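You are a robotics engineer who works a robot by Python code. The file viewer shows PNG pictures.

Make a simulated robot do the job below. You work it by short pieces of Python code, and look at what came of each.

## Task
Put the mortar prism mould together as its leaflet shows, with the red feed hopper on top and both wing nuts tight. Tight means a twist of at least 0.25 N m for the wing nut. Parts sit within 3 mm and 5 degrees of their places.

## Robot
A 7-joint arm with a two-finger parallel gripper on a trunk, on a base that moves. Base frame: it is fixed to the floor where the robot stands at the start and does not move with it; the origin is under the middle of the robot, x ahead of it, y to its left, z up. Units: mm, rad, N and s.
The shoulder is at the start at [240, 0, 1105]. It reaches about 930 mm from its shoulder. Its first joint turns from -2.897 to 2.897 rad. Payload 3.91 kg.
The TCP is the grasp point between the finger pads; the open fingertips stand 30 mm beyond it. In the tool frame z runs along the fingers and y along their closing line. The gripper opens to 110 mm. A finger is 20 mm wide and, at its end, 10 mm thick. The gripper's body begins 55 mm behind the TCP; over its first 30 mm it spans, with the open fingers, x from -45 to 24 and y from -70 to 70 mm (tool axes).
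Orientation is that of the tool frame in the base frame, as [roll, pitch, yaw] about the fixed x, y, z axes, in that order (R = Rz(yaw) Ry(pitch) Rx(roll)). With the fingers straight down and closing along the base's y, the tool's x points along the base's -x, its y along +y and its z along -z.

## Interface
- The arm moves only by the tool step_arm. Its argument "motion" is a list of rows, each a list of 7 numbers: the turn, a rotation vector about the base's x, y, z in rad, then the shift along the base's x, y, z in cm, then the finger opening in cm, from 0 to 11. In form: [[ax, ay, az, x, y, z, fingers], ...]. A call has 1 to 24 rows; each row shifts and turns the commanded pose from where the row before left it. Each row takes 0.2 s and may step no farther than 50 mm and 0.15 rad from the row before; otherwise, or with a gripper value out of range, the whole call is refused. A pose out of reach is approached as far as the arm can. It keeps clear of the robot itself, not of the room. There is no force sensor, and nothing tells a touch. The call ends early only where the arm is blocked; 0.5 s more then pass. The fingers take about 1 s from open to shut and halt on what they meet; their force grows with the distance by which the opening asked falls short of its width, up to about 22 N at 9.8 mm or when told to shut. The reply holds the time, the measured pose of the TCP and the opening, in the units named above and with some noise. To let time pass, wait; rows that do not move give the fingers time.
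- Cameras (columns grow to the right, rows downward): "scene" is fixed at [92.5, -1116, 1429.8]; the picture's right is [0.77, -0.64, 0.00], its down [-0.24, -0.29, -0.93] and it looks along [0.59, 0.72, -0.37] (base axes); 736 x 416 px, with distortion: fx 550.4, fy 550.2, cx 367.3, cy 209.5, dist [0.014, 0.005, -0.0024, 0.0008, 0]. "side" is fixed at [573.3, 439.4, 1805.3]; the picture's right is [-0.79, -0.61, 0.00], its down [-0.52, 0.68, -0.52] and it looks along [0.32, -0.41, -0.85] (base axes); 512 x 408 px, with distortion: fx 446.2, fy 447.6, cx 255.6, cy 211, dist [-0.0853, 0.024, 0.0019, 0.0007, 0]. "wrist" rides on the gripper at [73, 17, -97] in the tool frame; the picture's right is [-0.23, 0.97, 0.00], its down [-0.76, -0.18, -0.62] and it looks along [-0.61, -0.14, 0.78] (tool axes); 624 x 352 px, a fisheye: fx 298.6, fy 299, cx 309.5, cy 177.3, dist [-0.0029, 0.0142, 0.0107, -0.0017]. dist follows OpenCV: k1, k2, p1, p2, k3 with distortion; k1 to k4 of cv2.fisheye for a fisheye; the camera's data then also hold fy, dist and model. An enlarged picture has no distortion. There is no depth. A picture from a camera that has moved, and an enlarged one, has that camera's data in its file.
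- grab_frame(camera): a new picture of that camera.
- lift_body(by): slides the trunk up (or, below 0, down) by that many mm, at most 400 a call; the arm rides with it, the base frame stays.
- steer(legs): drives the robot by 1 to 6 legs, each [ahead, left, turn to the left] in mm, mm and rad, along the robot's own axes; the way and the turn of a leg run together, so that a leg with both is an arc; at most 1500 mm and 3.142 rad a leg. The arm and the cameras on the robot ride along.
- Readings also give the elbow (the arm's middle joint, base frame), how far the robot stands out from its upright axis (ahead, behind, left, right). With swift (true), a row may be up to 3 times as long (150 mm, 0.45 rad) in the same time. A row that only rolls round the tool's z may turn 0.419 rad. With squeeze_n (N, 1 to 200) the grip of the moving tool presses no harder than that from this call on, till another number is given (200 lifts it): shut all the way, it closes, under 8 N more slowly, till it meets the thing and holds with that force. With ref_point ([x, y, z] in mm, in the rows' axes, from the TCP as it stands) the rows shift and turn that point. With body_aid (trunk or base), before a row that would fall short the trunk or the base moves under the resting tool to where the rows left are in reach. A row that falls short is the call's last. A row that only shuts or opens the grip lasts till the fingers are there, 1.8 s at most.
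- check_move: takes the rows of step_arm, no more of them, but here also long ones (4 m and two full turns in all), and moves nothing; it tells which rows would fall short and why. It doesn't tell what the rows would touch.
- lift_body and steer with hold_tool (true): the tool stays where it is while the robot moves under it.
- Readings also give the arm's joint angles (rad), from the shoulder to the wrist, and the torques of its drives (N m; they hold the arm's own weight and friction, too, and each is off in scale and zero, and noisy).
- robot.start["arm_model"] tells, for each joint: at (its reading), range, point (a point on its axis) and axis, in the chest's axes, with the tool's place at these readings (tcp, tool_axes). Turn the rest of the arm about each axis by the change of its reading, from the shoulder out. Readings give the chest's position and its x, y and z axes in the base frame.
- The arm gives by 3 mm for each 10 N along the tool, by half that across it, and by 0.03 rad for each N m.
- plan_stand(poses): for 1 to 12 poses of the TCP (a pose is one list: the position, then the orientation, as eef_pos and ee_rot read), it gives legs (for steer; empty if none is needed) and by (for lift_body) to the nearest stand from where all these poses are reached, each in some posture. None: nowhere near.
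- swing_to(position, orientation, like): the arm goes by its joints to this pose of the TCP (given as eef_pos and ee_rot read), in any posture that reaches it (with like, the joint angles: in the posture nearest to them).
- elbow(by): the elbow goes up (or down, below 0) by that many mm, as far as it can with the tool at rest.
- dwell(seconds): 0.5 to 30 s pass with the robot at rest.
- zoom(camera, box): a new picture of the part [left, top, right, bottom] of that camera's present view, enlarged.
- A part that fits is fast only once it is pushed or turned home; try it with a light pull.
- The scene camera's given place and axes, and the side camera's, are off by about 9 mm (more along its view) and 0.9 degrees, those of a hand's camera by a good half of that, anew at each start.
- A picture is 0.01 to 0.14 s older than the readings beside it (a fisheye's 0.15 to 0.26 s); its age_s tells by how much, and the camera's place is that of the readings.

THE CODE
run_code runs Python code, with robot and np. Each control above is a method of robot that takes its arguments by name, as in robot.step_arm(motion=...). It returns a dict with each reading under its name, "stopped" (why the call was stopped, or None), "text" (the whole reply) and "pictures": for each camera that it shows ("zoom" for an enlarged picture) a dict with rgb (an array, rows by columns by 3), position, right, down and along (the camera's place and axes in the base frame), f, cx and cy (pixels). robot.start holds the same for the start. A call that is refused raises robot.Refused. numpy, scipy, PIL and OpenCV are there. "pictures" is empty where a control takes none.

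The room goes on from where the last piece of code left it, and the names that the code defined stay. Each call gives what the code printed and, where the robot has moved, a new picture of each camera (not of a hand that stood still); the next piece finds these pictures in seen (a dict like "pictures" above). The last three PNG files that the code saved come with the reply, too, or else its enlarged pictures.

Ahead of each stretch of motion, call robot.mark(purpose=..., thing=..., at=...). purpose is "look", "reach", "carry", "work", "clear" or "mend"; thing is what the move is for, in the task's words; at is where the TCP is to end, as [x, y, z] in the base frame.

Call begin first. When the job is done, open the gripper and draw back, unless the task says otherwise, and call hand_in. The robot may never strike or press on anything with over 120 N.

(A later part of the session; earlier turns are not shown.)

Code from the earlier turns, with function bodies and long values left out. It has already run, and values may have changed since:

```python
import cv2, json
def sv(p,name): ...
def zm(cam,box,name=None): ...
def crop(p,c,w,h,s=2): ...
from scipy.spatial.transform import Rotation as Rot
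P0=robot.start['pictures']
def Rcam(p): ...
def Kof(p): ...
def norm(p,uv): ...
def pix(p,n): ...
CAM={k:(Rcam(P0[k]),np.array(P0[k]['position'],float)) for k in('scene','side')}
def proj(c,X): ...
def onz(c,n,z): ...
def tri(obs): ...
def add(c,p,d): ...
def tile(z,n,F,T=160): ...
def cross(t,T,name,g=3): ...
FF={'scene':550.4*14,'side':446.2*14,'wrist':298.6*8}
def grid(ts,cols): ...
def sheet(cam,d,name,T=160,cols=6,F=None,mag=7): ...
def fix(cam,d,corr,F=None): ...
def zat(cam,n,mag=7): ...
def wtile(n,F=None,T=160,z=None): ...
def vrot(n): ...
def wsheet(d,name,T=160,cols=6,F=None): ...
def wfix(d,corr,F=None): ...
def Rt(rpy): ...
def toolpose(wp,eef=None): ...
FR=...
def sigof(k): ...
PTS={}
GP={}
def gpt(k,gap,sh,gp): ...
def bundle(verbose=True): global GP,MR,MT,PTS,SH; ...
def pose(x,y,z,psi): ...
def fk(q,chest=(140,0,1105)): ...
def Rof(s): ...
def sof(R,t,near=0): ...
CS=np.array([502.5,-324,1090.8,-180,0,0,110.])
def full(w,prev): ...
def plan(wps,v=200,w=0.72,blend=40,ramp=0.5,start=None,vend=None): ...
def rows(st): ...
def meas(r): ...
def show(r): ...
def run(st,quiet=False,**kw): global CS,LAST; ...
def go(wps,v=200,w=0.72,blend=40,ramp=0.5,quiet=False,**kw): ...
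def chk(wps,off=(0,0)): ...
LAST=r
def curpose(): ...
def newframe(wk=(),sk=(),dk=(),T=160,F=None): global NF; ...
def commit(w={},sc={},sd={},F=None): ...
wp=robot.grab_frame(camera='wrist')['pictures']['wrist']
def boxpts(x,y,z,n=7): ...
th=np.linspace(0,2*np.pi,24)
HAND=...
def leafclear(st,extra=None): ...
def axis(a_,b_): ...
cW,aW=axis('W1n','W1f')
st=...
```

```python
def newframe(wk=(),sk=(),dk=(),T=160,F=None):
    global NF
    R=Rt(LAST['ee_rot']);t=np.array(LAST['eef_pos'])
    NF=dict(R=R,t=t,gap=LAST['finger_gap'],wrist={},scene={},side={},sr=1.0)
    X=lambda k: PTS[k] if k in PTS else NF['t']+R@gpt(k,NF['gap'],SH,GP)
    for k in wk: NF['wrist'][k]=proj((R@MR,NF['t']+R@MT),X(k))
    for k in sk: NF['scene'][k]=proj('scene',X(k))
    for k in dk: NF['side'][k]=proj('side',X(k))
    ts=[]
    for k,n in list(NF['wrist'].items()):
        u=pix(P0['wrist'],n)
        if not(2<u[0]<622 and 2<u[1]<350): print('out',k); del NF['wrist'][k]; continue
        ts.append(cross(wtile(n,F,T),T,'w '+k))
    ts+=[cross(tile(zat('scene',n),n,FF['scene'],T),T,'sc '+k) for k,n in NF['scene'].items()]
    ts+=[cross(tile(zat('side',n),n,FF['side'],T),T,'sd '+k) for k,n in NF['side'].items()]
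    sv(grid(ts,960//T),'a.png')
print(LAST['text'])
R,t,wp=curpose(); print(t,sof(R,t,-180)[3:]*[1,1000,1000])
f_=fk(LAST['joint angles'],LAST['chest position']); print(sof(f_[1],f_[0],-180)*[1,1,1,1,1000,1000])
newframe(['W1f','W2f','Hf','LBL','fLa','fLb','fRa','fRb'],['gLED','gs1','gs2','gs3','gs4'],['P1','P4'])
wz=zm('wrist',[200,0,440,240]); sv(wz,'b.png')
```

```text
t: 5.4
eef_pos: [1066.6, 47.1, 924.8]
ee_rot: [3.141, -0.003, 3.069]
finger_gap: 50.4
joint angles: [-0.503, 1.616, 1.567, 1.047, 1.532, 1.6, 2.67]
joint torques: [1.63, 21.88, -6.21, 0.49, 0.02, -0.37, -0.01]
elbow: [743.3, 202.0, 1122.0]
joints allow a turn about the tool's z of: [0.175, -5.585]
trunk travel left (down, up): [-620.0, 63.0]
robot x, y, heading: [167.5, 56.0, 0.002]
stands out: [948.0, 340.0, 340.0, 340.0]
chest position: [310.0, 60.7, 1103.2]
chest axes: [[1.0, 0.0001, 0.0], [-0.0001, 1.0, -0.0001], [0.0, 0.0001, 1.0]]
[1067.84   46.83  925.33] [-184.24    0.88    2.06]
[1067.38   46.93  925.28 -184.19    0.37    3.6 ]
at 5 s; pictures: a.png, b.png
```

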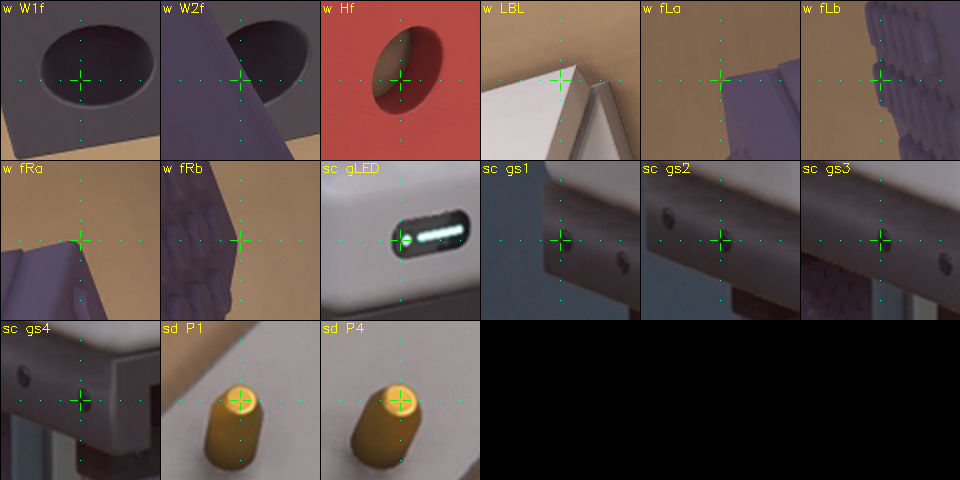

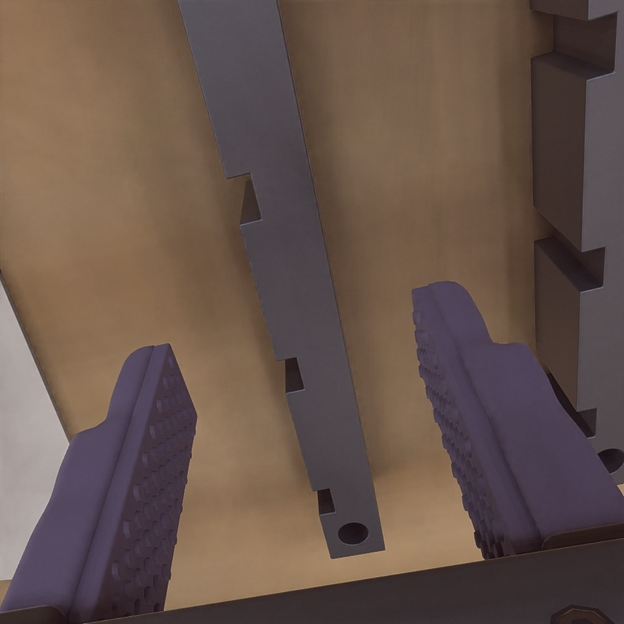

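```python
commit(dict(W1f=(17,-15),Hf=(8,-10),LBL=(15,-13),fLa=(0,-2),fRa=(-1,0),fRb=(-2,2)),dict(gLED=(6,1),gs1=(5,0),gs2=(5,0),gs3=(5,0),gs4=(5,0)))
bundle(verbose=['P1','P2','P3','P4','S1','S2','W1n','W1f','W2n','W2f','Hn','Hf','A'])
def wcam(f_=None):
    R,t=(f_ or FR[-1])['fit']; return (R@MR,t+R@MT)
cW,aW=axis('W1n','W1f'); Rw=Rot.from_euler('z',aW,degrees=True).as_matrix(); print(cW,aW,FR[-1]['fit'][1])
for uv in [(226,178),(251,174),(261,220),(239,225),(277,360),(297,358),(304,390),(286,393),(313,491),(330,488),(335,512),(319,515),(331,558),(384,550),(178,0),(277,0),(353,533)]:
    print(uv,(onz(wcam(),norm(wz,uv),cW[2])-cW)@Rw)
```

```text
cost 31.19829478702904 n 144
scene [-2.25 14.65 -3.93  8.13 -6.79 -3.06] side [-0.64  0.88  9.54 -0.17  0.53  1.61] 
mount [ -1.55 -10.6    2.1   -5.1   -5.15   1.97] [0.94 1.   1.24 0.34 0.28 0.8 ] SH [ 9.66  0.78 29.93]
 fr 0 [-0.48  0.27 -0.19  0.04  0.04  0.11]
 fr 1 [ 0.42  0.52  0.81 -0.17  0.12 -0.24]
 fr 2 [-0.05 -1.07 -0.47  0.1  -0.13  0.13]
worst [('wrist1', 'Q4f', np.float64(2.0)), ('scene1', 'S2', np.float64(1.8)), ('wrist1', 'H4', np.float64(1.7)), ('wrist0', 'Q4f', np.float64(1.2)), ('scene', 'S1', np.float64(1.2)), ('scene', 'N1a', np.float64(1.2)), ('scene', 'B', np.float64(1.1)), ('scene', 'Q4f', np.float64(1.1))]
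A [ 857.93 -229.99  833.33] [0.58 0.53 0.9 ]
Hf [1104.51  256.38  825.01] [0.74 0.79 0.92]
Hn [837.8  297.3  825.01] [0.66 0.75 0.92]
P1 [ 849.26 -160.1   850.61] [0.47 0.43 0.86]
P2 [864.17  19.81 850.58] [0.5  0.51 0.86]
P3 [680.85  35.02 850.6 ] [0.48 0.52 0.86]
P4 [ 665.94 -144.91  850.6 ] [0.43 0.43 0.86]
S1 [ 753.92 -197.01  888.68] [0.44 0.41 0.86]
S2 [776.2   71.91 888.65] [0.5  0.53 0.86]
W1f [1158.44   41.    859.08] [0.71 0.59 0.9 ]
W1n [974.94  53.41 859.12] [0.58 0.6  0.9 ]
W2f [1152.15  125.74  859.12] [0.73 0.73 0.9 ]
W2n [968.39 134.33 859.09] [0.61 0.64 0.9 ]
gLED [  5.79 -55.65 -88.  ]
gs1 [ 23.2   46.33 -64.4 ]
gs2 [ 23.26  25.23 -64.47]
gs3 [ 23.36 -25.66 -64.5 ]
gs4 [ 23.41 -46.5  -64.54]
[1066.69   47.21  859.1 ] -3.868304258654337 [1066.7    46.97  924.93]
(226, 178) [-30.65  -9.65   0.  ]
(251, 174) [-30.11  -3.7    0.  ]
(261, 220) [-19.36  -4.09   0.  ]
(239, 225) [-19.47  -9.66   0.  ]
(277, 360) [19.13 -9.48  0.  ]
(297, 358) [19.84 -3.84  0.  ]
(304, 390) [30.61 -4.16  0.  ]
(286, 393) [30.36 -9.52  0.  ]
(313, 491) [69.39 -9.54  0.  ]
(330, 488) [69.45 -3.83  0.  ]
(335, 512) [80.39 -4.19  0.  ]
(319, 515) [80.46 -9.75  0.  ]
(331, 558) [102.27  -9.72   0.  ]
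(384, 550) [102.73   9.51   0.  ]
(178, 0) [-65.38  -9.4    0.  ]
(277, 0) [-60.68  10.08   0.  ]
(353, 533) [91.69  0.12  0.  ]
at 5 s; pictures: none, as the robot has not moved
```

```python
def grip(g,**kw):
    s=CS.copy(); s[6]=g
    return run(np.array([CS,s]),**kw)
r=go([(1066.9,46.0,857.5,-183.77,42)],v=120)
r=grip(0)
G1=dict(m=meas(r))
if 15<r['finger_gap']<22:
    robot.mark(purpose='carry',thing='first side wall',at=[757.6,-152.5,871.5])
    r=go([dict(z=925)],v=130)
```

```text
6 rows
t 7.1 stopped None gap 42.2 
 cmd [1066.9    46.    857.5  -183.77] [0. 0.] 
 eef [1066.6    46.4   858.   -183.82] [2.85 3.82]
 q [-0.501, 1.529, 1.621, 1.042, 1.581, 1.51, 2.669] tau [0.94, 21.89, -6.29, 1.43, -0.07, -0.27, -0.04] elbow [739.9, 200.9, 1085.0] chest [310.0, 60.6, 1103.2]
1 rows
t 7.8 stopped None gap 19.9 
 cmd [1066.9    46.    857.5  -183.77] [0. 0.] 
 eef [1066.6    46.4   858.2  -183.82] [0.86 3.95]
 q [-0.501, 1.529, 1.62, 1.042, 1.581, 1.51, 2.669] tau [1.28, 21.27, -6.21, 0.99, -0.05, -0.28, 0.0] elbow [739.9, 200.9, 1085.0] chest [310.0, 60.6, 1103.2]
6 rows
t 10.2 stopped None gap 19.9 
 cmd [1066.9    46.    925.   -183.77] [0. 0.] 
 eef [1065.9    48.1   925.5  -183.82] [2.99 5.81]
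 q [-0.511, 1.621, 1.571, 1.059, 1.525, 1.599, 2.662] tau [1.76, 27.64, -9.91, 0.32, -0.11, -0.23, 0.04] elbow [739.9, 205.5, 1119.8] chest [310.1, 60.0, 1101.5]
at 10 s; pictures: scene, wrist, side
```

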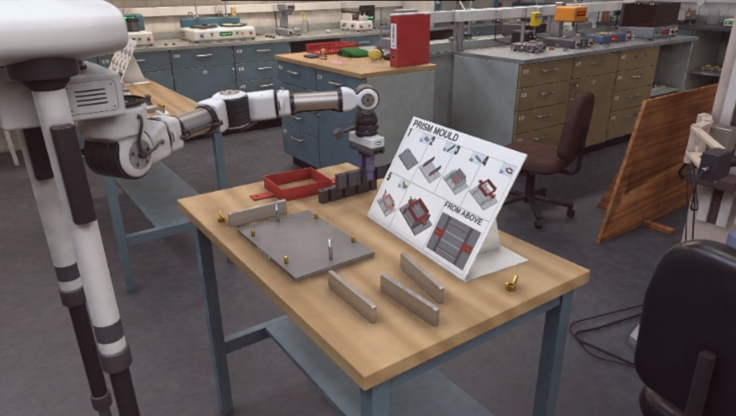

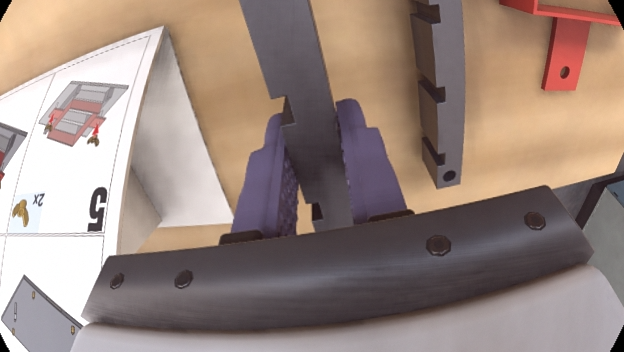

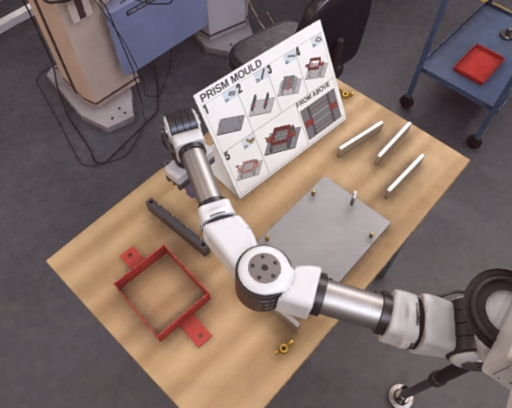

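```python
def boxl(x,y,z):
    c_=[[np.array([x[i],y[j],z[k]],float) for k in(0,1)] for i,j in((0,0),(1,0),(1,1),(0,1))]
    return [(c_[i][k],c_[(i+1)%4][k]) for i in range(4) for k in(0,1)]+[(c_[i][0],c_[i][1]) for i in range(4)]
def circ(x,y,z,r_,n=16):
    t_=np.linspace(0,2*np.pi,n+1);P=np.c_[x+r_*np.cos(t_),y+r_*np.sin(t_),np.full(n+1,z)]
    return list(zip(P[:-1],P[1:]))
# wall frame: origin top centre, z up, grooves at -y
WALL=boxl((-102.5,102.5),(-9.75,9.75),(-40,0))+circ(91.96,0,0,5)+circ(-91.96,0,0,5)
for gx in(-75,-25,25,75):
    P=np.array([[gx-5.5,-9.75,0],[gx-5.5,-4,0],[gx+5.5,-4,0],[gx+5.5,-9.75,0]]); WALL+=list(zip(P[:-1],P[1:]))
def xf(lines,R,t): return [(R@a_+t,R@b_+t) for a_,b_ in lines]
def over(z,cam,lines,col=(0,255,0),im=None,alpha=0.55):
    im=(z['rgb'] if im is None else im); o=im.copy(); R,t=CAM[cam] if isinstance(cam,str) else cam
    for a_,b_ in lines:
        if min((a_-t)@R[:,2],(b_-t)@R[:,2])<5: continue
        u=pix(z,proj((R,t),np.array([a_,b_])))
        if np.abs(u).max()<1e5: cv2.line(o,tuple(int(x) for x in np.round(u[0]*16)),tuple(int(x) for x in np.round(u[1]*16)),col,1,cv2.LINE_AA,4)
    return cv2.addWeighted(o,alpha,im,1-alpha,0)
def tool(): return Rt(LAST['ee_rot']),np.array(LAST['eef_pos'])
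def wnow():
    R,t=tool(); return (R@MR,t+R@MT)
def zbox(cam,P,pad=5):
    u=pix(P0[cam],proj(wnow() if cam=='wrist' else cam,np.array(P))).reshape(-1,2);H,W=P0[cam]['rgb'].shape[:2]
    return zm(cam,[int(max(0,u[:,0].min()-pad)),int(max(0,u[:,1].min()-pad)),int(min(W,u[:,0].max()+pad+1)),int(min(H,u[:,1].max()+pad+1))])
def gam(im,g=0.7): return (255*(im/255.)**g).astype(np.uint8)
def Rz(a_): return Rot.from_euler('z',a_,degrees=True).as_matrix()
m=G1['m']; Rg=Rof(m); HR=Rg.T@Rz(aW); HT=Rg.T@(cW-m[:3]); print(HT,Rot.from_matrix(HR).as_rotvec())
HR=Rt([np.pi,0,np.pi]).T@Rot.from_rotvec([0,-0.004,0]).as_matrix(); HT[1]=0
R,t=tool(); L=xf(WALL,R@HR,t+R@HT)
zs=zbox('scene',[l[0] for l in L]); sv(over(zs,'scene',L,im=gam(zs['rgb'])),'a.png')
wz=zm('wrist',[200,0,440,240]); sv(over(wz,wnow(),L,im=gam(wz['rgb'])),'b.png')
```

```text
[-0.03  0.81 -0.9 ] [-0.    3.14  0.  ]
at 10 s; pictures: a.png, b.png
```

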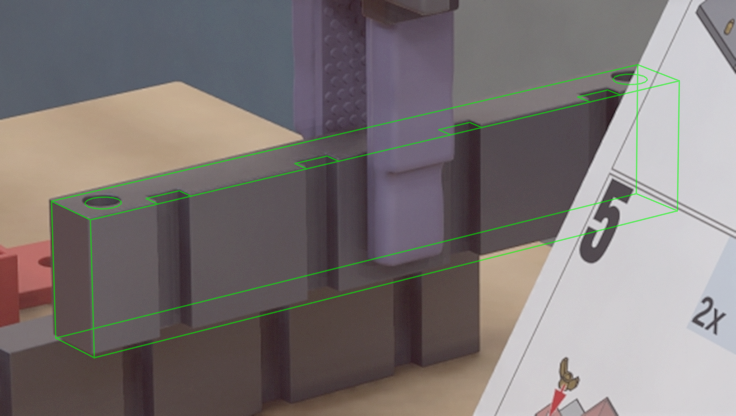

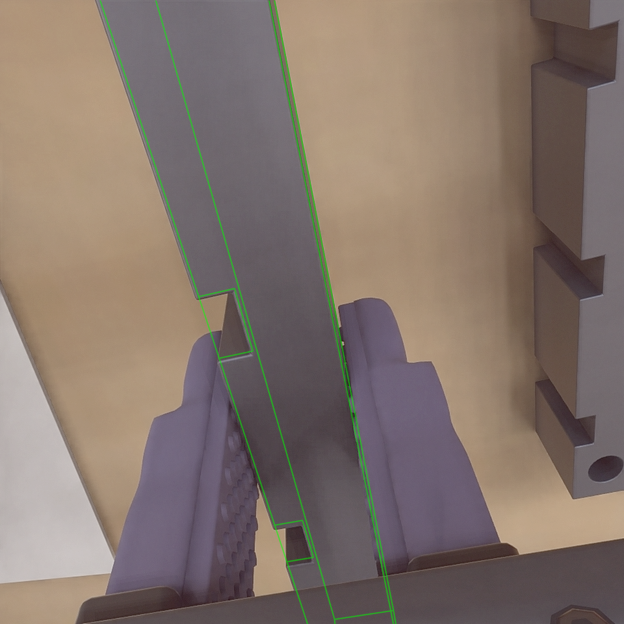

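```python
cS,aS=axis('P4','P1'); print(cS,aS)
st=plan([(990,35,955,-170),(cS[0]+10,cS[1]+10,952,aS-2),(cS[0],cS[1],950,aS)],v=180,w=0.745,blend=[60,15,0],ramp=0.4)
st=plan([(970,30,958,-160),(cS[0],cS[1],952,aS)],v=190,w=0.745,blend=[70,0],ramp=0.4)
print(len(st),leafclear(st,boxpts((-103,103),(-10,10),(-1,39))))
print(robot.check_move(motion=rows(st))['text'])
r=run(st)
if not r['stopped']: r=go([dict(z=895)],v=100)
```

```text
[ 757.6  -152.5   850.61] -4.737072168760058
24 (np.float64(25.2), array([1058.21,   44.57,  927.96, -181.64]))
every row is in reach
23 rows
t 15.9 stopped None gap 0.1 
 cmd [ 757.6  -152.5   952.     -4.74] [0. 0.] 
 eef [ 756.1  -152.2   952.9    -4.76] [ 1.26 -4.12]
 q [-0.534, 1.868, 1.581, 2.135, 1.326, 1.405, -1.496] tau [1.67, 12.67, -6.46, -1.27, 0.01, -0.36, 0.03] elbow [722.2, 205.1, 1208.5] chest [310.2, 60.2, 1103.6]
6 rows
t 17.6 stopped None gap 0.1 
 cmd [ 757.6  -152.5   895.     -4.74] [0. 0.] 
 eef [ 757.   -151.7   894.8    -4.76] [ 1.26 -4.12]
 q [-0.506, 1.805, 1.709, 2.147, 1.449, 1.33, -1.527] tau [1.51, 13.09, -6.52, 0.17, 0.06, -0.38, -0.03] elbow [736.4, 200.4, 1181.7] chest [310.2, 60.3, 1103.6]
at 18 s; pictures: scene, wrist, side
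```

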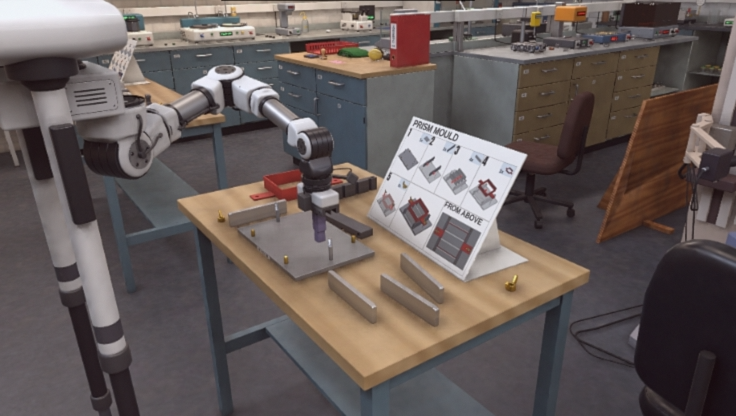

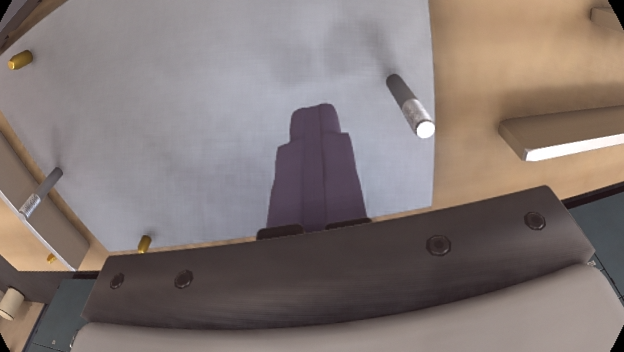

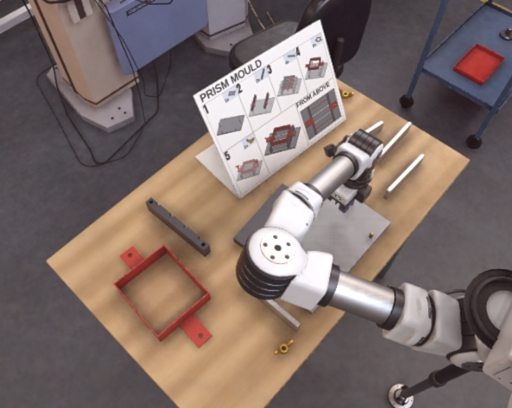

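```python
za=zm('scene',[295,190,395,255]); sv(gam(za['rgb']),'a.png')
zb=zm('side',[220,170,320,260]); sv(gam(zb['rgb']),'b.png')
newframe(['S1','S2','P2','P3'],['P1','P3','P4','S1','A','C','D','LBL','LBR','LTL','W2n','Q3l'],['P4','LBL','W2n','W2f'])
import shutil; shutil.copy('a.png','c.png'); sv(gam(za['rgb']),'a.png')
```

```text
at 18 s; pictures: b.png, c.png, a.png
```

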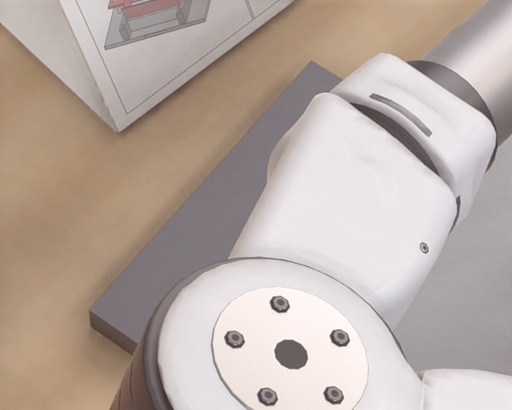

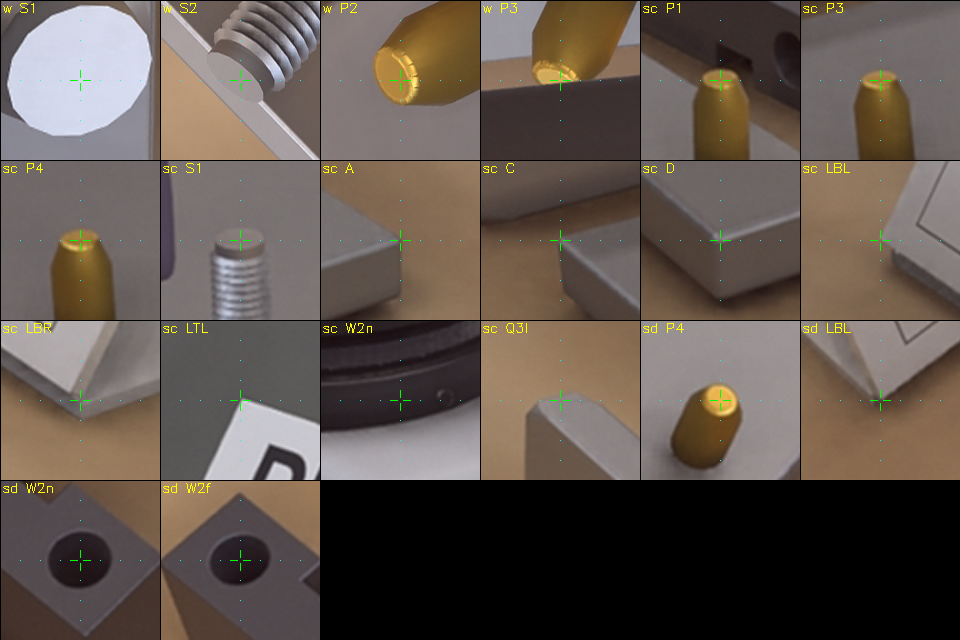

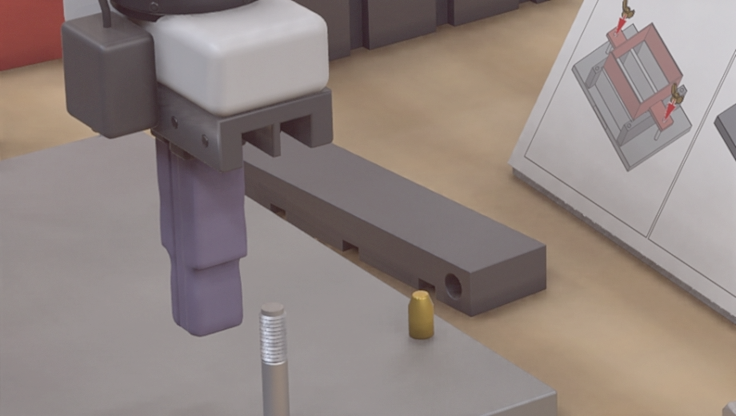

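```python
commit(dict(S1=(0,-9),S2=(-5,-3),P2=(-3,-3)),{})
bundle(verbose=['P1','P2','P3','P4','S1','S2','A','B','W2n','W2f','TFR'])
ZT=PTS['W2n'][2]-40
for uv,z in (((470,272),19.5),((546,246),19.5),((472,315),0),((546,290),0)): print('scene',onz('scene',norm(za,uv),ZT+z))
for uv,z in (((311,60),19.5),((89,310),19.5),((91,329),0)): print('side',onz('side',norm(zb,uv),ZT+z))
zc=zm('scene',[335,222,375,244]); sv(gam(zc['rgb'],0.6),'a.png')
```

```text
cost 31.88667913085294 n 147
scene [-2.25 14.67 -3.98  8.29 -6.68 -3.18] side [-0.62  1.01  9.47  0.18  0.58  1.56] 
mount [ -1.8  -10.46   2.11  -5.26  -5.18   2.1 ] [0.84 0.94 1.2  0.28 0.25 0.77] SH [ 9.64  0.7  29.92]
 fr 0 [-0.57  0.2  -0.17  0.11  0.02  0.12]
 fr 1 [ 0.34  0.41  0.83 -0.11  0.1  -0.24]
 fr 2 [-0.05 -1.09 -0.49  0.17 -0.13  0.13]
 fr 3 [-0.15 -0.13 -0.06 -0.21  0.03 -0.  ]
worst [('wrist1', 'Q4f', np.float64(2.0)), ('scene1', 'S2', np.float64(1.9)), ('wrist1', 'H4', np.float64(1.7)), ('scene', 'S1', np.float64(1.3)), ('wrist0', 'Q4f', np.float64(1.2)), ('scene', 'N1a', np.float64(1.2)), ('scene', 'B', np.float64(1.1)), ('scene', 'Q4f', np.float64(1.1))]
A [ 858.1  -229.96  833.24] [0.49 0.46 0.86]
B [884.25  87.7  833.24] [0.57 0.61 0.86]
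P1 [ 849.42 -160.07  850.52] [0.34 0.33 0.82]
P2 [864.33  19.85 850.48] [0.39 0.41 0.82]
P3 [681.06  35.06 850.5 ] [0.39 0.42 0.82]
P4 [ 666.14 -144.88  850.5 ] [0.32 0.33 0.82]
S1 [ 754.12 -197.    888.57] [0.31 0.3  0.81]
S2 [776.43  71.97 888.55] [0.4  0.43 0.81]
TFR [ 565.57 -546.7   818.21] [0.84 0.92 1.14]
W2f [1152.32  125.76  859.01] [0.64 0.66 0.86]
W2n [968.61 134.36 858.98] [0.53 0.56 0.86]
gLED [  5.72 -55.69 -87.92]
gs1 [ 23.15  46.23 -64.35]
gs2 [ 23.19  25.18 -64.4 ]
gs3 [ 23.26 -25.64 -64.4 ]
gs4 [ 23.3  -46.46 -64.43]
scene [ 893.26 -136.13  838.48]
scene [ 932.03 -136.96  838.48]
scene [ 894.49 -135.45  818.98]
scene [ 931.87 -136.98  818.98]
side [ 932.46 -136.81  838.48]
side [930.03  68.98 838.48]
side [928.91  69.89 818.98]
at 18 s; pictures: a.png
```

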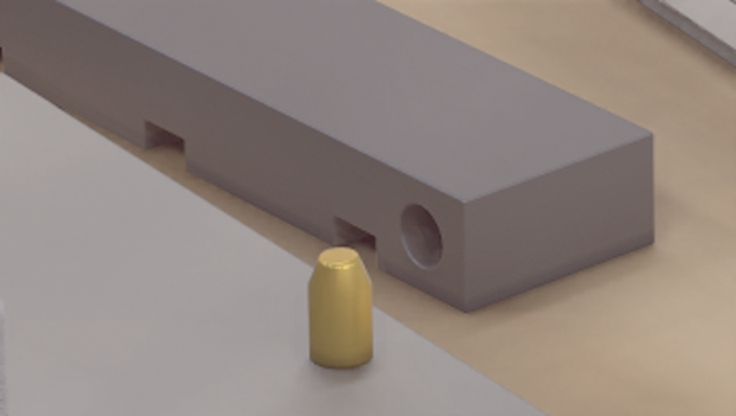

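```python
X,e=tri([('scene',norm(zc,(652,133))),('side',norm(zb,(311,60)))]); print(X,e)
Xl=onz('scene',norm(zc,(465,202)),X[2]); print(Xl,np.linalg.norm(Xl-X))
def below(cam,n,X):
    zs_=np.linspace(X[2]-70,X[2]+10,1601); d=[np.linalg.norm(proj(cam,[X[0],X[1],z])-n) for z in zs_]; i=int(np.argmin(d)); return zs_[i],d[i]*7000
print(below('scene',norm(zc,(467,312)),Xl),below('scene',norm(zc,(655,242)),X))
Xf=onz('side',norm(zb,(89,310)),X[2]); print(Xf,np.linalg.norm(Xf-X),below('side',norm(zb,(91,329)),Xf))
zd=zm('side',[140,192,216,260]); 
cW2,aW2=axis('W2n','W2f'); sv(over(zd,'side',xf(WALL,Rz(aW2),cW2),im=gam(zd['rgb'])),'a.png')
ze=zm('scene',[350,228,366,238]); sv(gam(ze['rgb'],0.6),'b.png')
zf=zm('scene',[272,255,322,285]); sv(gam(zf['rgb']),'c.png')
```

```text
[ 932.25 -136.54  838.85] [0.07768480625891652, 0.07768480625849705]
[ 892.74 -137.23  838.85] 39.51835543249803
(np.float64(819.5496670894922), np.float64(0.22598160868559714)) (np.float64(819.3996670894921), np.float64(1.4970086243546838))
[929.89  69.12 838.85] 205.66982384112995 (np.float64(816.5996670894922), np.float64(1.1089582072568271))
at 18 s; pictures: a.png, b.png, c.png
```

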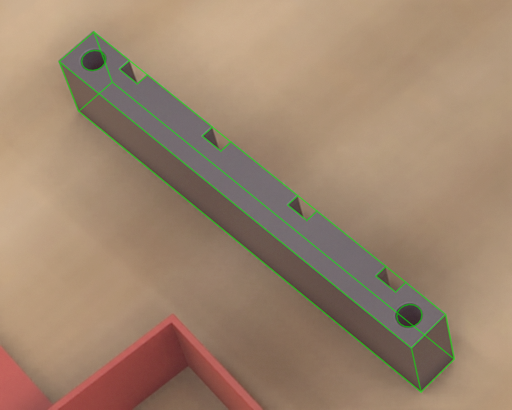

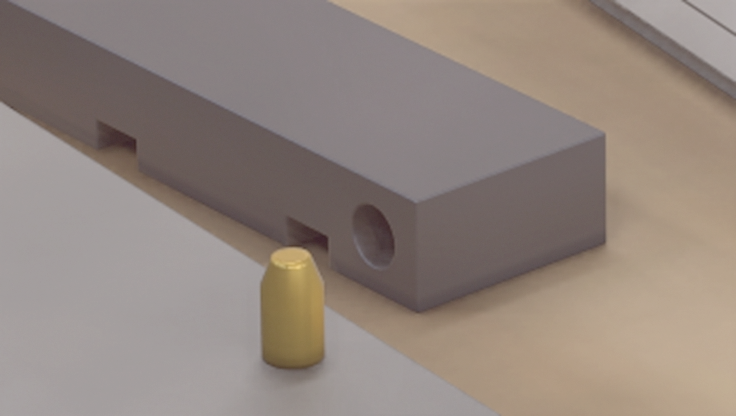

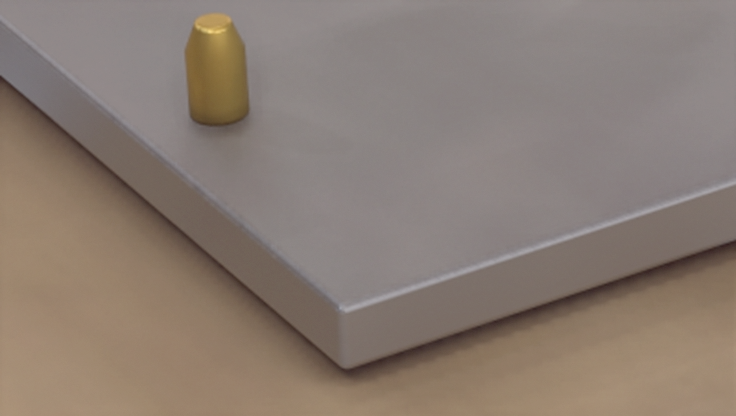

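```python
robot.mark(purpose='mend',thing='fallen side wall',at=[911.2,-33.9,859.3])
st=plan([(800,-110,897,-28,0),(911.2,-33.9,895,-89.34,47),(911.2,-33.9,878,-89.34,47)],v=[150,170,80],blend=[30,12,0])
st[:,6]=np.where(np.arange(len(st))>=5,47,0)
print(len(st),leafclear(st))
r=run(st)
def Ry(a_): return Rot.from_euler('y',a_,degrees=True).as_matrix()
def Rx(a_): return Rot.from_euler('x',a_,degrees=True).as_matrix()
WALL=boxl((-102.8,102.8),(-9.7,9.7),(-39.7,0))+WALL[12:]
# lying: wall z (top) -> +x, grooves (-y) -> down
RL=Rz(0.66)@np.array([[0,1,0],[0,0,1],[1,0,0.]]).T; print(np.linalg.det(RL))
tL=np.array([931.07,-33.7,838.85-9.7])
wz=zm('wrist',[180,0,440,260]); sv(over(wz,wnow(),xf(WALL,RL,tL),im=gam(wz['rgb'])),'a.png')
```

```text
15 (np.float64(48.8), array([911.2 , -33.9 , 878.  , -89.34]))
14 rows
t 20.6 stopped None gap 46.6 
 cmd [911.2  -33.9  878.   -89.34] [0. 0.] 
 eef [910.5  -33.4  878.   -89.09] [3.99 0.66]
 q [-0.688, 1.693, 1.723, 1.772, 1.482, 1.403, 0.489] tau [0.94, 16.26, -7.49, 0.55, 0.01, -0.4, -0.04] elbow [708.6, 259.1, 1141.1] chest [310.2, 60.3, 1103.6]
0.9999999999999999
at 21 s; pictures: scene, wrist, side, a.png
```

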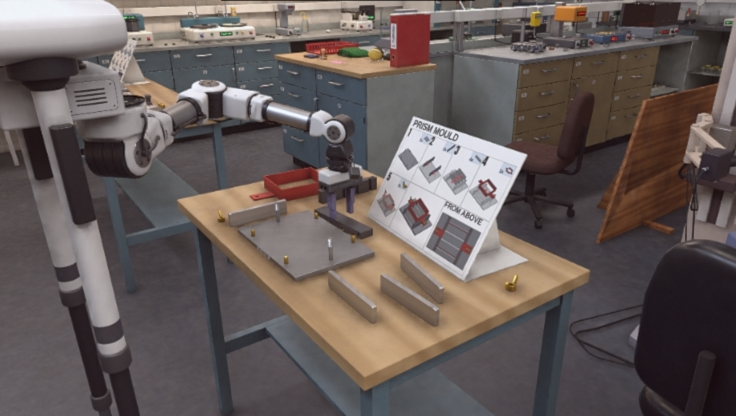

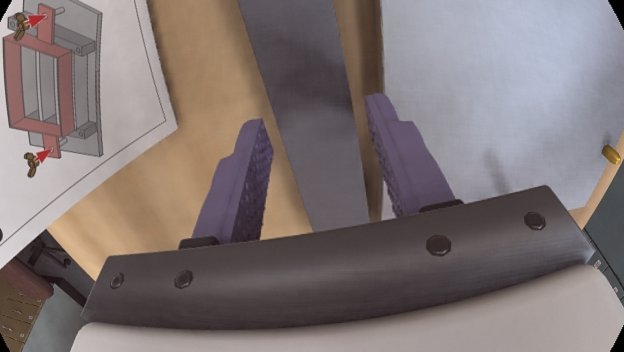

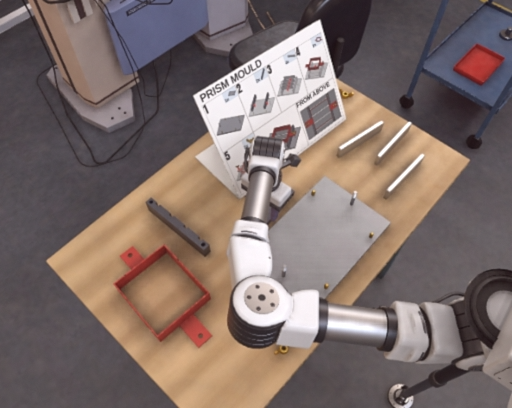

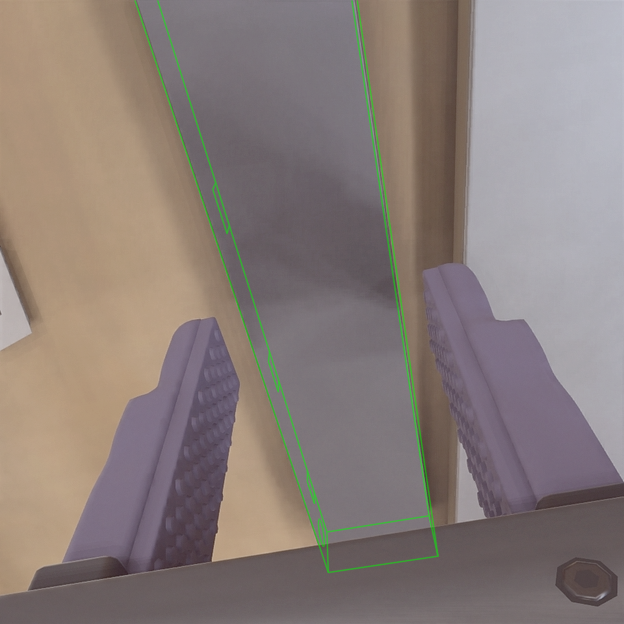

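```python
r=go([(911.8,-34.2,858.6,-89.55)],v=50)
r=grip(0)
m=meas(r); Rg=Rof(m); HR=Rg.T@RL; HT=Rg.T@(tL-m[:3]); print(HT,HR)
HT[1]=-19.85
if 37<r['finger_gap']<42: r=go([dict(z=876)],v=30)
R,t=tool(); L=xf(WALL,R@HR,t+R@HT)
zs=zbox('scene',[l[0] for l in L]); sv(over(zs,'scene',L,im=gam(zs['rgb'])),'a.png')
wz=zm('wrist',[200,0,440,240]); sv(over(wz,wnow(),L,im=gam(wz['rgb'])),'b.png')
```

```text
4 rows
t 21.7 stopped None gap 46.6 
 cmd [911.8  -34.2  858.6  -89.55] [0. 0.] 
 eef [911.5  -33.   858.9  -89.44] [ 4.01 -0.55]
 q [-0.681, 1.669, 1.752, 1.766, 1.511, 1.379, 0.49] tau [1.21, 16.17, -7.5, 0.56, 0.02, -0.38, 0.01] elbow [709.6, 262.7, 1132.3] chest [310.2, 60.2, 1103.6]
1 rows
t 22.8 stopped None gap 39.7 
 cmd [911.8  -34.2  858.6  -89.55] [0. 0.] 
 eef [911.7 -32.8 859.  -89.5] [0.99 0.6 ]
 q [-0.682, 1.667, 1.751, 1.766, 1.511, 1.377, 0.494] tau [1.89, 16.77, -7.42, 0.2, -0.23, 0.06, 0.07] elbow [709.6, 262.7, 1132.3] chest [310.1, 60.2, 1103.6]
[  1.1  -19.38  29.84] [[-1. -0. -0.]
 [ 0.  0. -1.]
 [ 0. -1. -0.]]
6 rows
t 24.9 stopped None gap 39.7 
 cmd [911.8  -34.2  876.   -89.55] [0. 0.] 
 eef [909.6 -33.9 877.4 -89.5] [0.98 2.6 ]
 q [-0.688, 1.691, 1.723, 1.772, 1.482, 1.4, 0.496] tau [1.21, 20.26, -11.8, -0.18, -0.1, -0.28, 0.01] elbow [708.5, 257.6, 1142.1] chest [309.5, 59.5, 1102.9]
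at 25 s; pictures: scene, wrist, side, a.png, b.png
```

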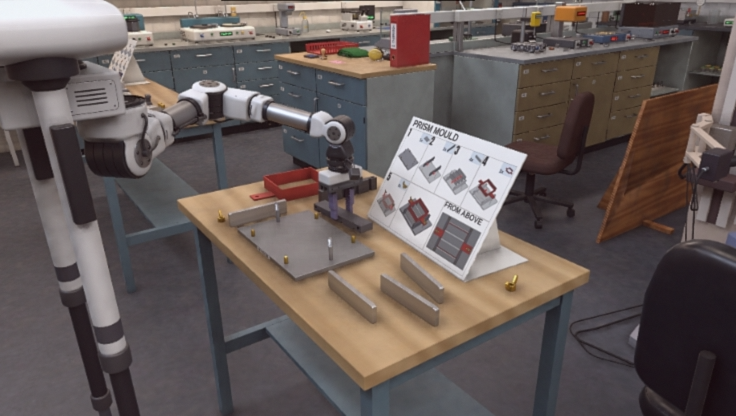

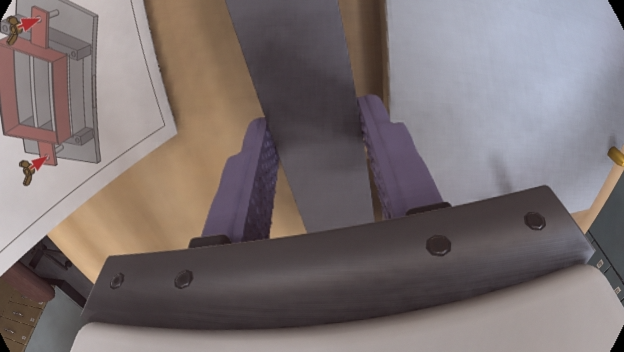

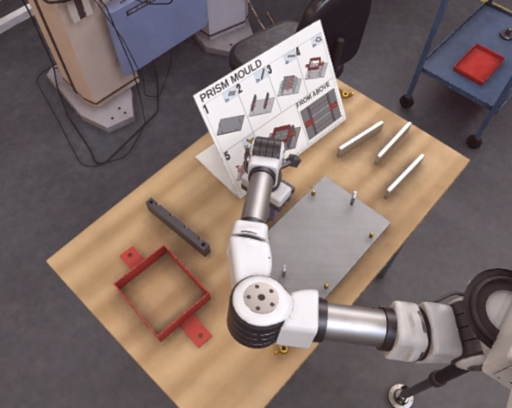

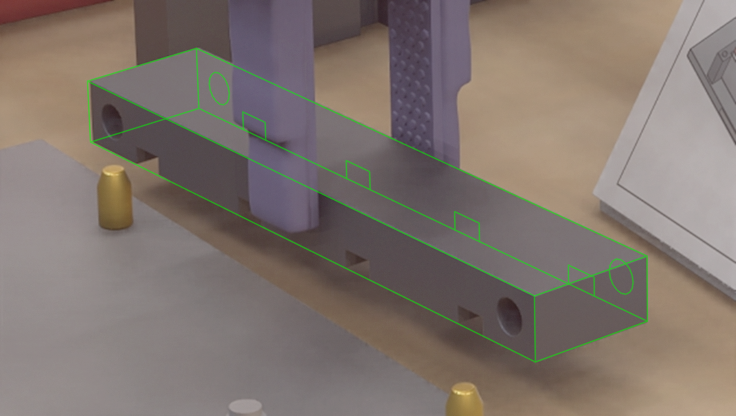

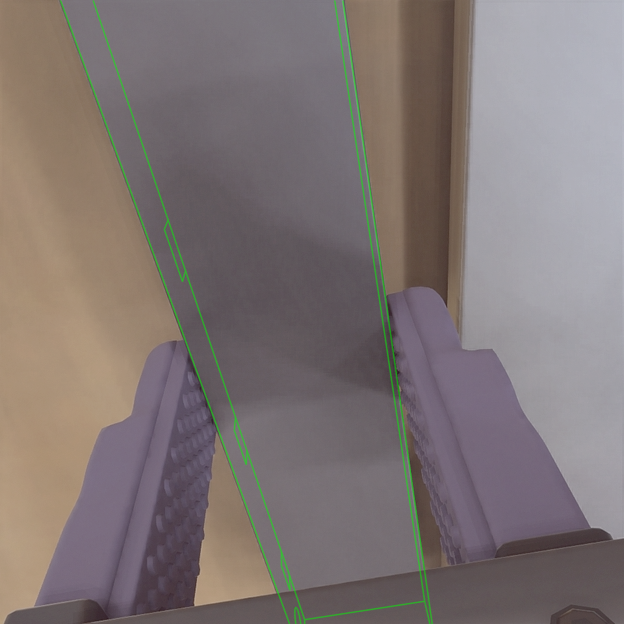

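```python
CB=(PTS['P1']+PTS['P2']+PTS['P3']+PTS['P4'])/4; CB[2]=833.3; aB=axis('P4','P1')[1]; RB=Rz(aB); print(CB,aB)
def B(u,v,h): return CB+RB@np.array([u,v,h],float)
def toB(X): return (np.array(X)-CB)@RB
def tstate(X,psi,phi,g,ct=(0,0,30)):
    a_=Rz(psi+180)@[1,0,0]; tv=-np.deg2rad(phi)*a_
    s=np.r_[0,0,0,psi,tv[0],tv[1],g]; s[:3]=np.array(X)-Rof(s)@np.array(ct,float); return s
ct=(1.1,0,29.84)
psi=aB-90
wp=[tstate((909,-39,862),-90.5,18,0,ct),tstate((900,-50,877),-92,42,0,ct),tstate(B(78,0,43),psi,42,0,ct),tstate(B(78,0,24.5),psi,42,0,ct)]
st=plan(wp,v=[45,45,50,30],w=0.3,blend=[15,12,6,0],ramp=0.6)
low=[]
for s in st:
    R=Rof(s);P=np.array([l[0] for l in xf(WALL[:12],R@HR,s[:3]+R@HT)]+[l[1] for l in xf(WALL[:12],R@HR,s[:3]+R@HT)]); P=toB(P); i=P[:,2].argmin(); low.append(P[i][[0,2]])
print(len(st),np.array(low).T,leafclear(st))
print(robot.check_move(motion=rows(st[::2]))['text'])
```

```text
[765.24 -62.51 833.3 ] -4.740131240315989
25 [[114.49 114.57 114.8  115.22 115.76 116.3  116.84 117.36 117.86 118.32 118.73 119.06 118.94 117.95 114.56 107.26  99.16  91.05  82.95  74.85  69.79
   69.62  69.62  69.62  69.62]
 [  3.04   3.27   3.99   5.28   6.86   8.44  10.01  11.55  13.07  14.55  15.98  17.35  18.86  20.53  22.32  22.76  22.64  22.53  22.42  22.31  18.22
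   12.38   7.58   4.69   3.73]] (np.float64(61.1), array([911.8 , -34.2 , 876.  , -89.55]))
every row is in reach
at 25 s; pictures: scene, wrist, side
```

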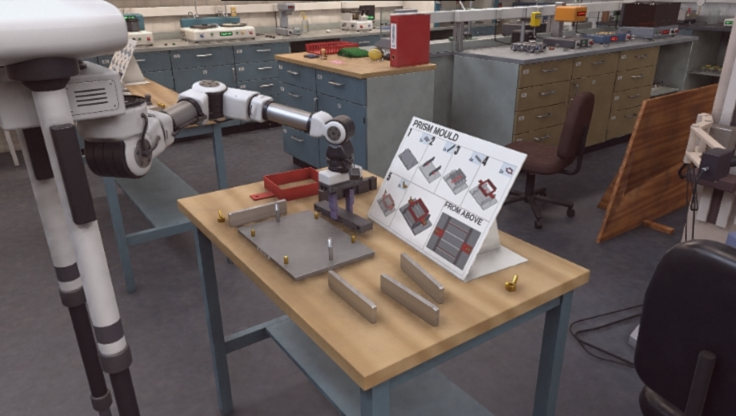

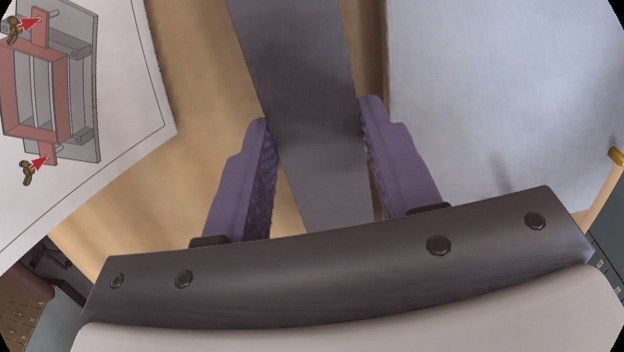

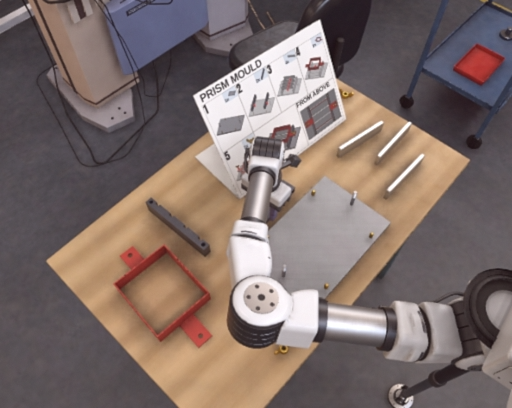

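```python
wp=[tstate((909,-39,863),-90.5,18,0,ct),tstate((900,-50,879),-92,42,0,ct),tstate(B(78,0,45),psi,42,0,ct),tstate(B(78,0,25.5),psi,42,0,ct)]
st=plan(wp,v=[45,45,52,33],w=0.31,blend=[15,12,6,0],ramp=0.6); print(len(st))
r=run(st)
def held(name1='a.png',name2='b.png',lines=None,extra=[],wbox=[200,0,440,240]):
    global zs,wz
    R,t=tool(); L=xf(lines or WALL,R@HR,t+R@HT)
    zs=zbox('scene',[l[0] for l in L]); sv(over(zs,'scene',L+extra,im=gam(zs['rgb'])),name1)
    wz=zm('wrist',wbox); sv(over(wz,wnow(),L+extra,im=gam(wz['rgb'])),name2)
held()
R,t=tool(); print(toB(t+R@np.array(ct)), toB(np.array([t+R@(HT+HR@np.array([x,-9.7,-39.7])) for x in(-92,92)])))
```

```text
24
23 rows
t 29.7 stopped None gap 39.7 
 cmd [823.16 -66.21 880.98 -94.74] [ -60.58 -730.53] 
 eef [821.1  -65.4  880.3  -94.67] [ -58.69 -731.24]
 q [-0.785, 1.723, 1.871, 2.466, 2.464, 1.367, -0.229] tau [1.08, 14.24, -9.97, 1.66, 2.37, 0.31, -0.05] elbow [686.4, 290.3, 1148.5] chest [309.4, 59.6, 1102.9]
[75.89  0.69 24.83] [[ 67.92 -91.42   4.47]
 [ 67.39  92.58   4.18]]
at 30 s; pictures: scene, wrist, side, a.png, b.png
```

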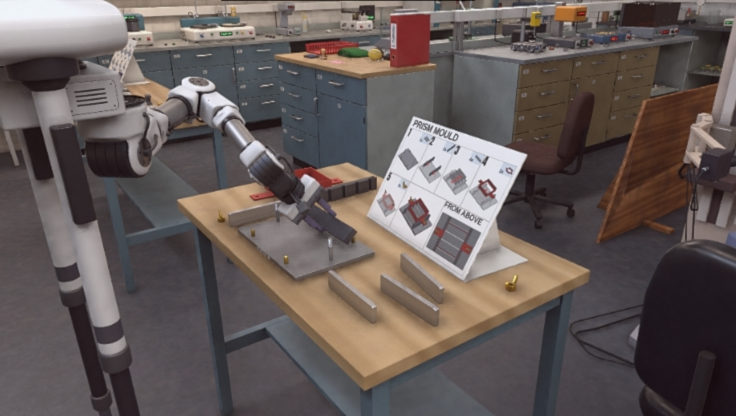

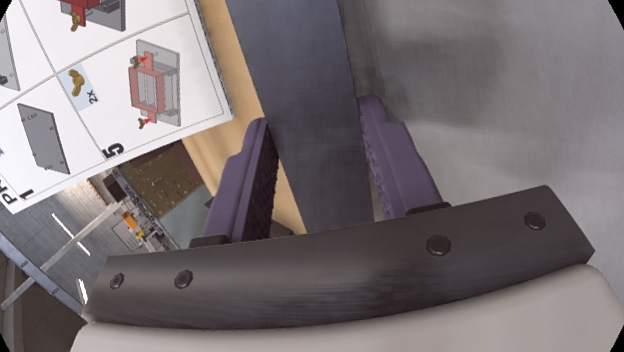

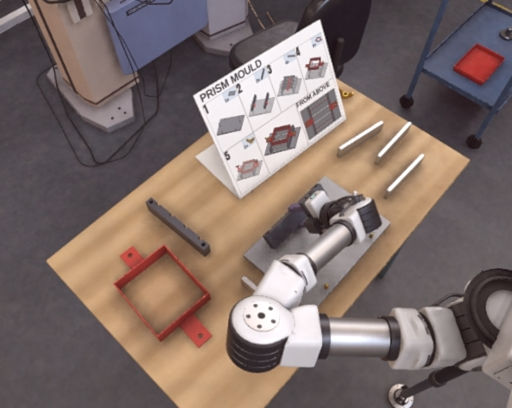

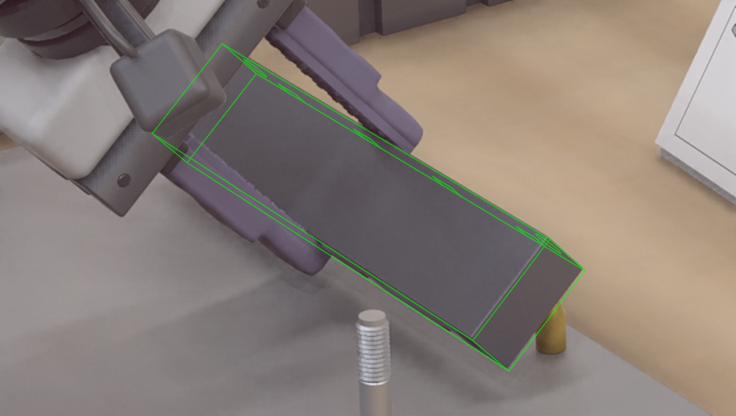

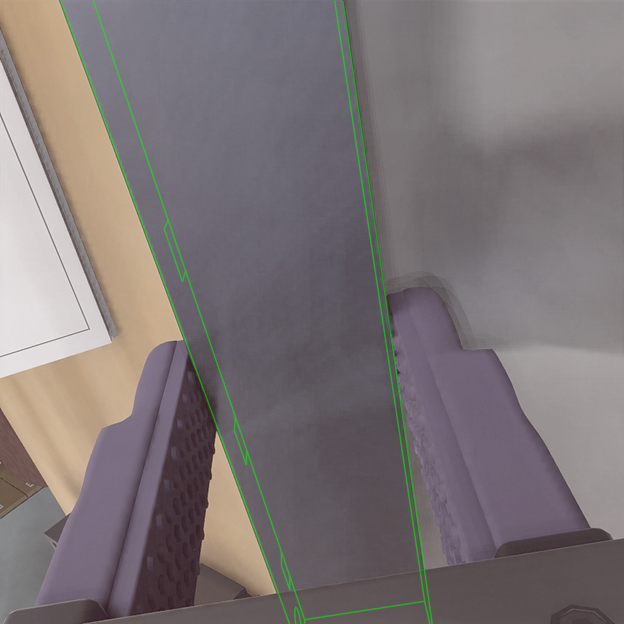

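```python
def mv(d,v=20,**kw):
    s=CS.copy(); s[:3]+=d; return go([s],v=v,**kw)
r=mv(RB@np.array([2.2,-0.5,-4.2]),v=15)
R,t=tool(); print(toB(t+R@np.array(ct)), toB(np.array([t+R@(HT+HR@np.array([x,-9.7,-39.7])) for x in(-92,92)])))
held()
```

```text
4 rows
t 30.6 stopped None gap 39.7 
 cmd [825.31 -66.89 876.78 -94.74] [ -60.58 -730.53] 
 eef [823.8  -66.4  877.2  -94.67] [ -58.69 -731.24]
 q [-0.778, 1.716, 1.881, 2.456, 2.475, 1.363, -0.229] tau [1.39, 13.8, -9.06, 0.73, 2.24, 0.05, 0.02] elbow [689.3, 285.2, 1145.6] chest [309.3, 59.6, 1103.0]
[78.66 -0.08 21.73] [[ 70.7  -92.19   1.37]
 [ 70.17  91.81   1.08]]
at 31 s; pictures: scene, wrist, side, a.png, b.png
```

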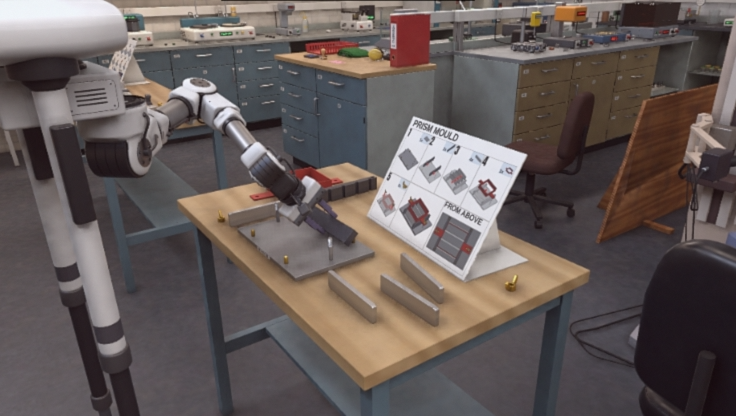

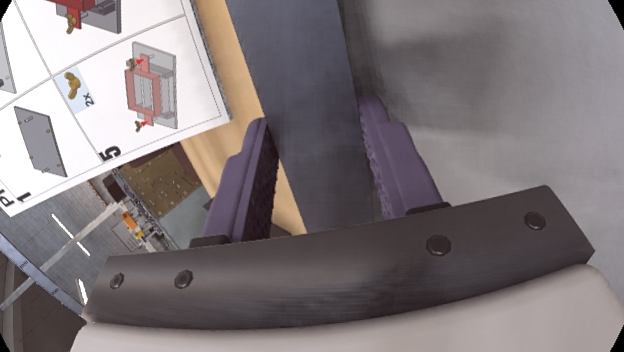

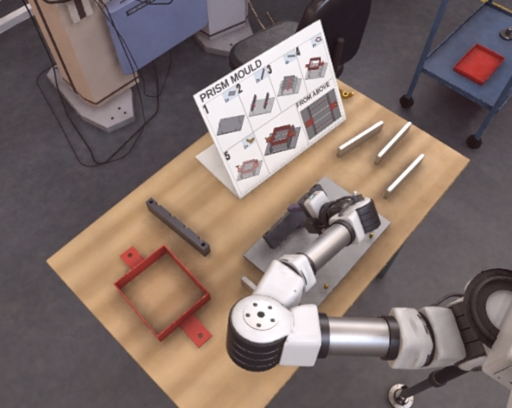

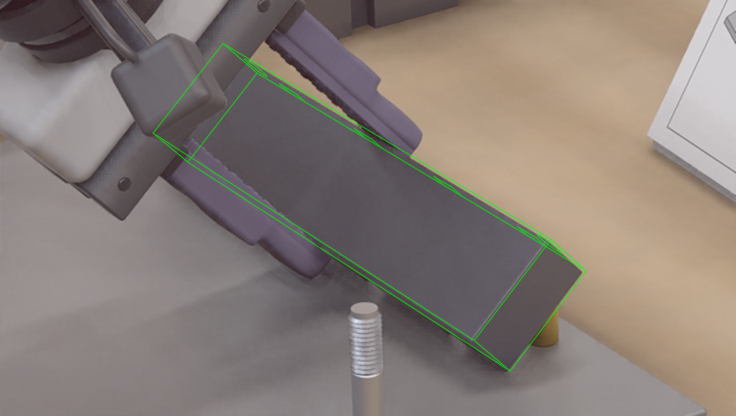

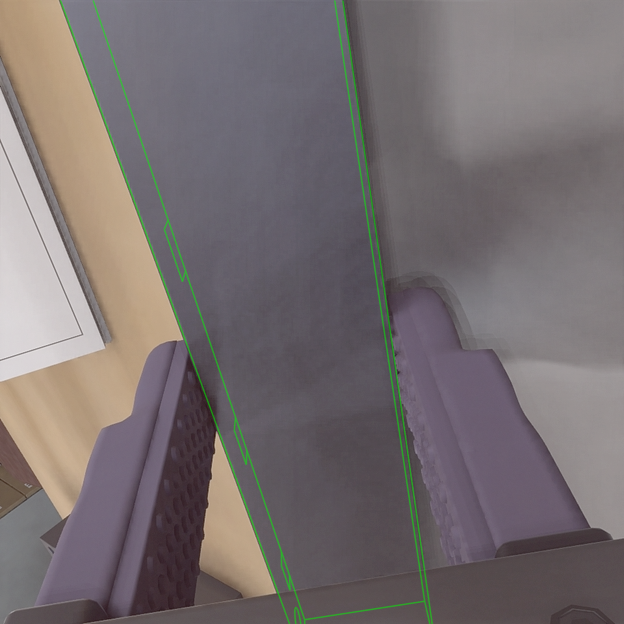

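```python
r=grip(44)
held('c.png','b.png')
print(toB(np.array(r['eef_pos'])+Rt(r['ee_rot'])@np.array(ct)))
```

```text
1 rows
t 31.6 stopped None gap 43.1 
 cmd [825.31 -66.89 876.78 -94.74] [ -60.58 -730.53] 
 eef [824.   -67.8  879.6  -94.64] [ -57.48 -735.35]
 q [-0.778, 1.716, 1.88, 2.454, 2.475, 1.361, -0.227] tau [1.53, 11.11, -4.45, 2.85, 0.05, -0.31, -0.09] elbow [689.3, 285.2, 1145.6] chest [310.8, 60.7, 1104.3]
[79.07 -1.42 24.21]
at 32 s; pictures: scene, wrist, side, c.png, b.png
```

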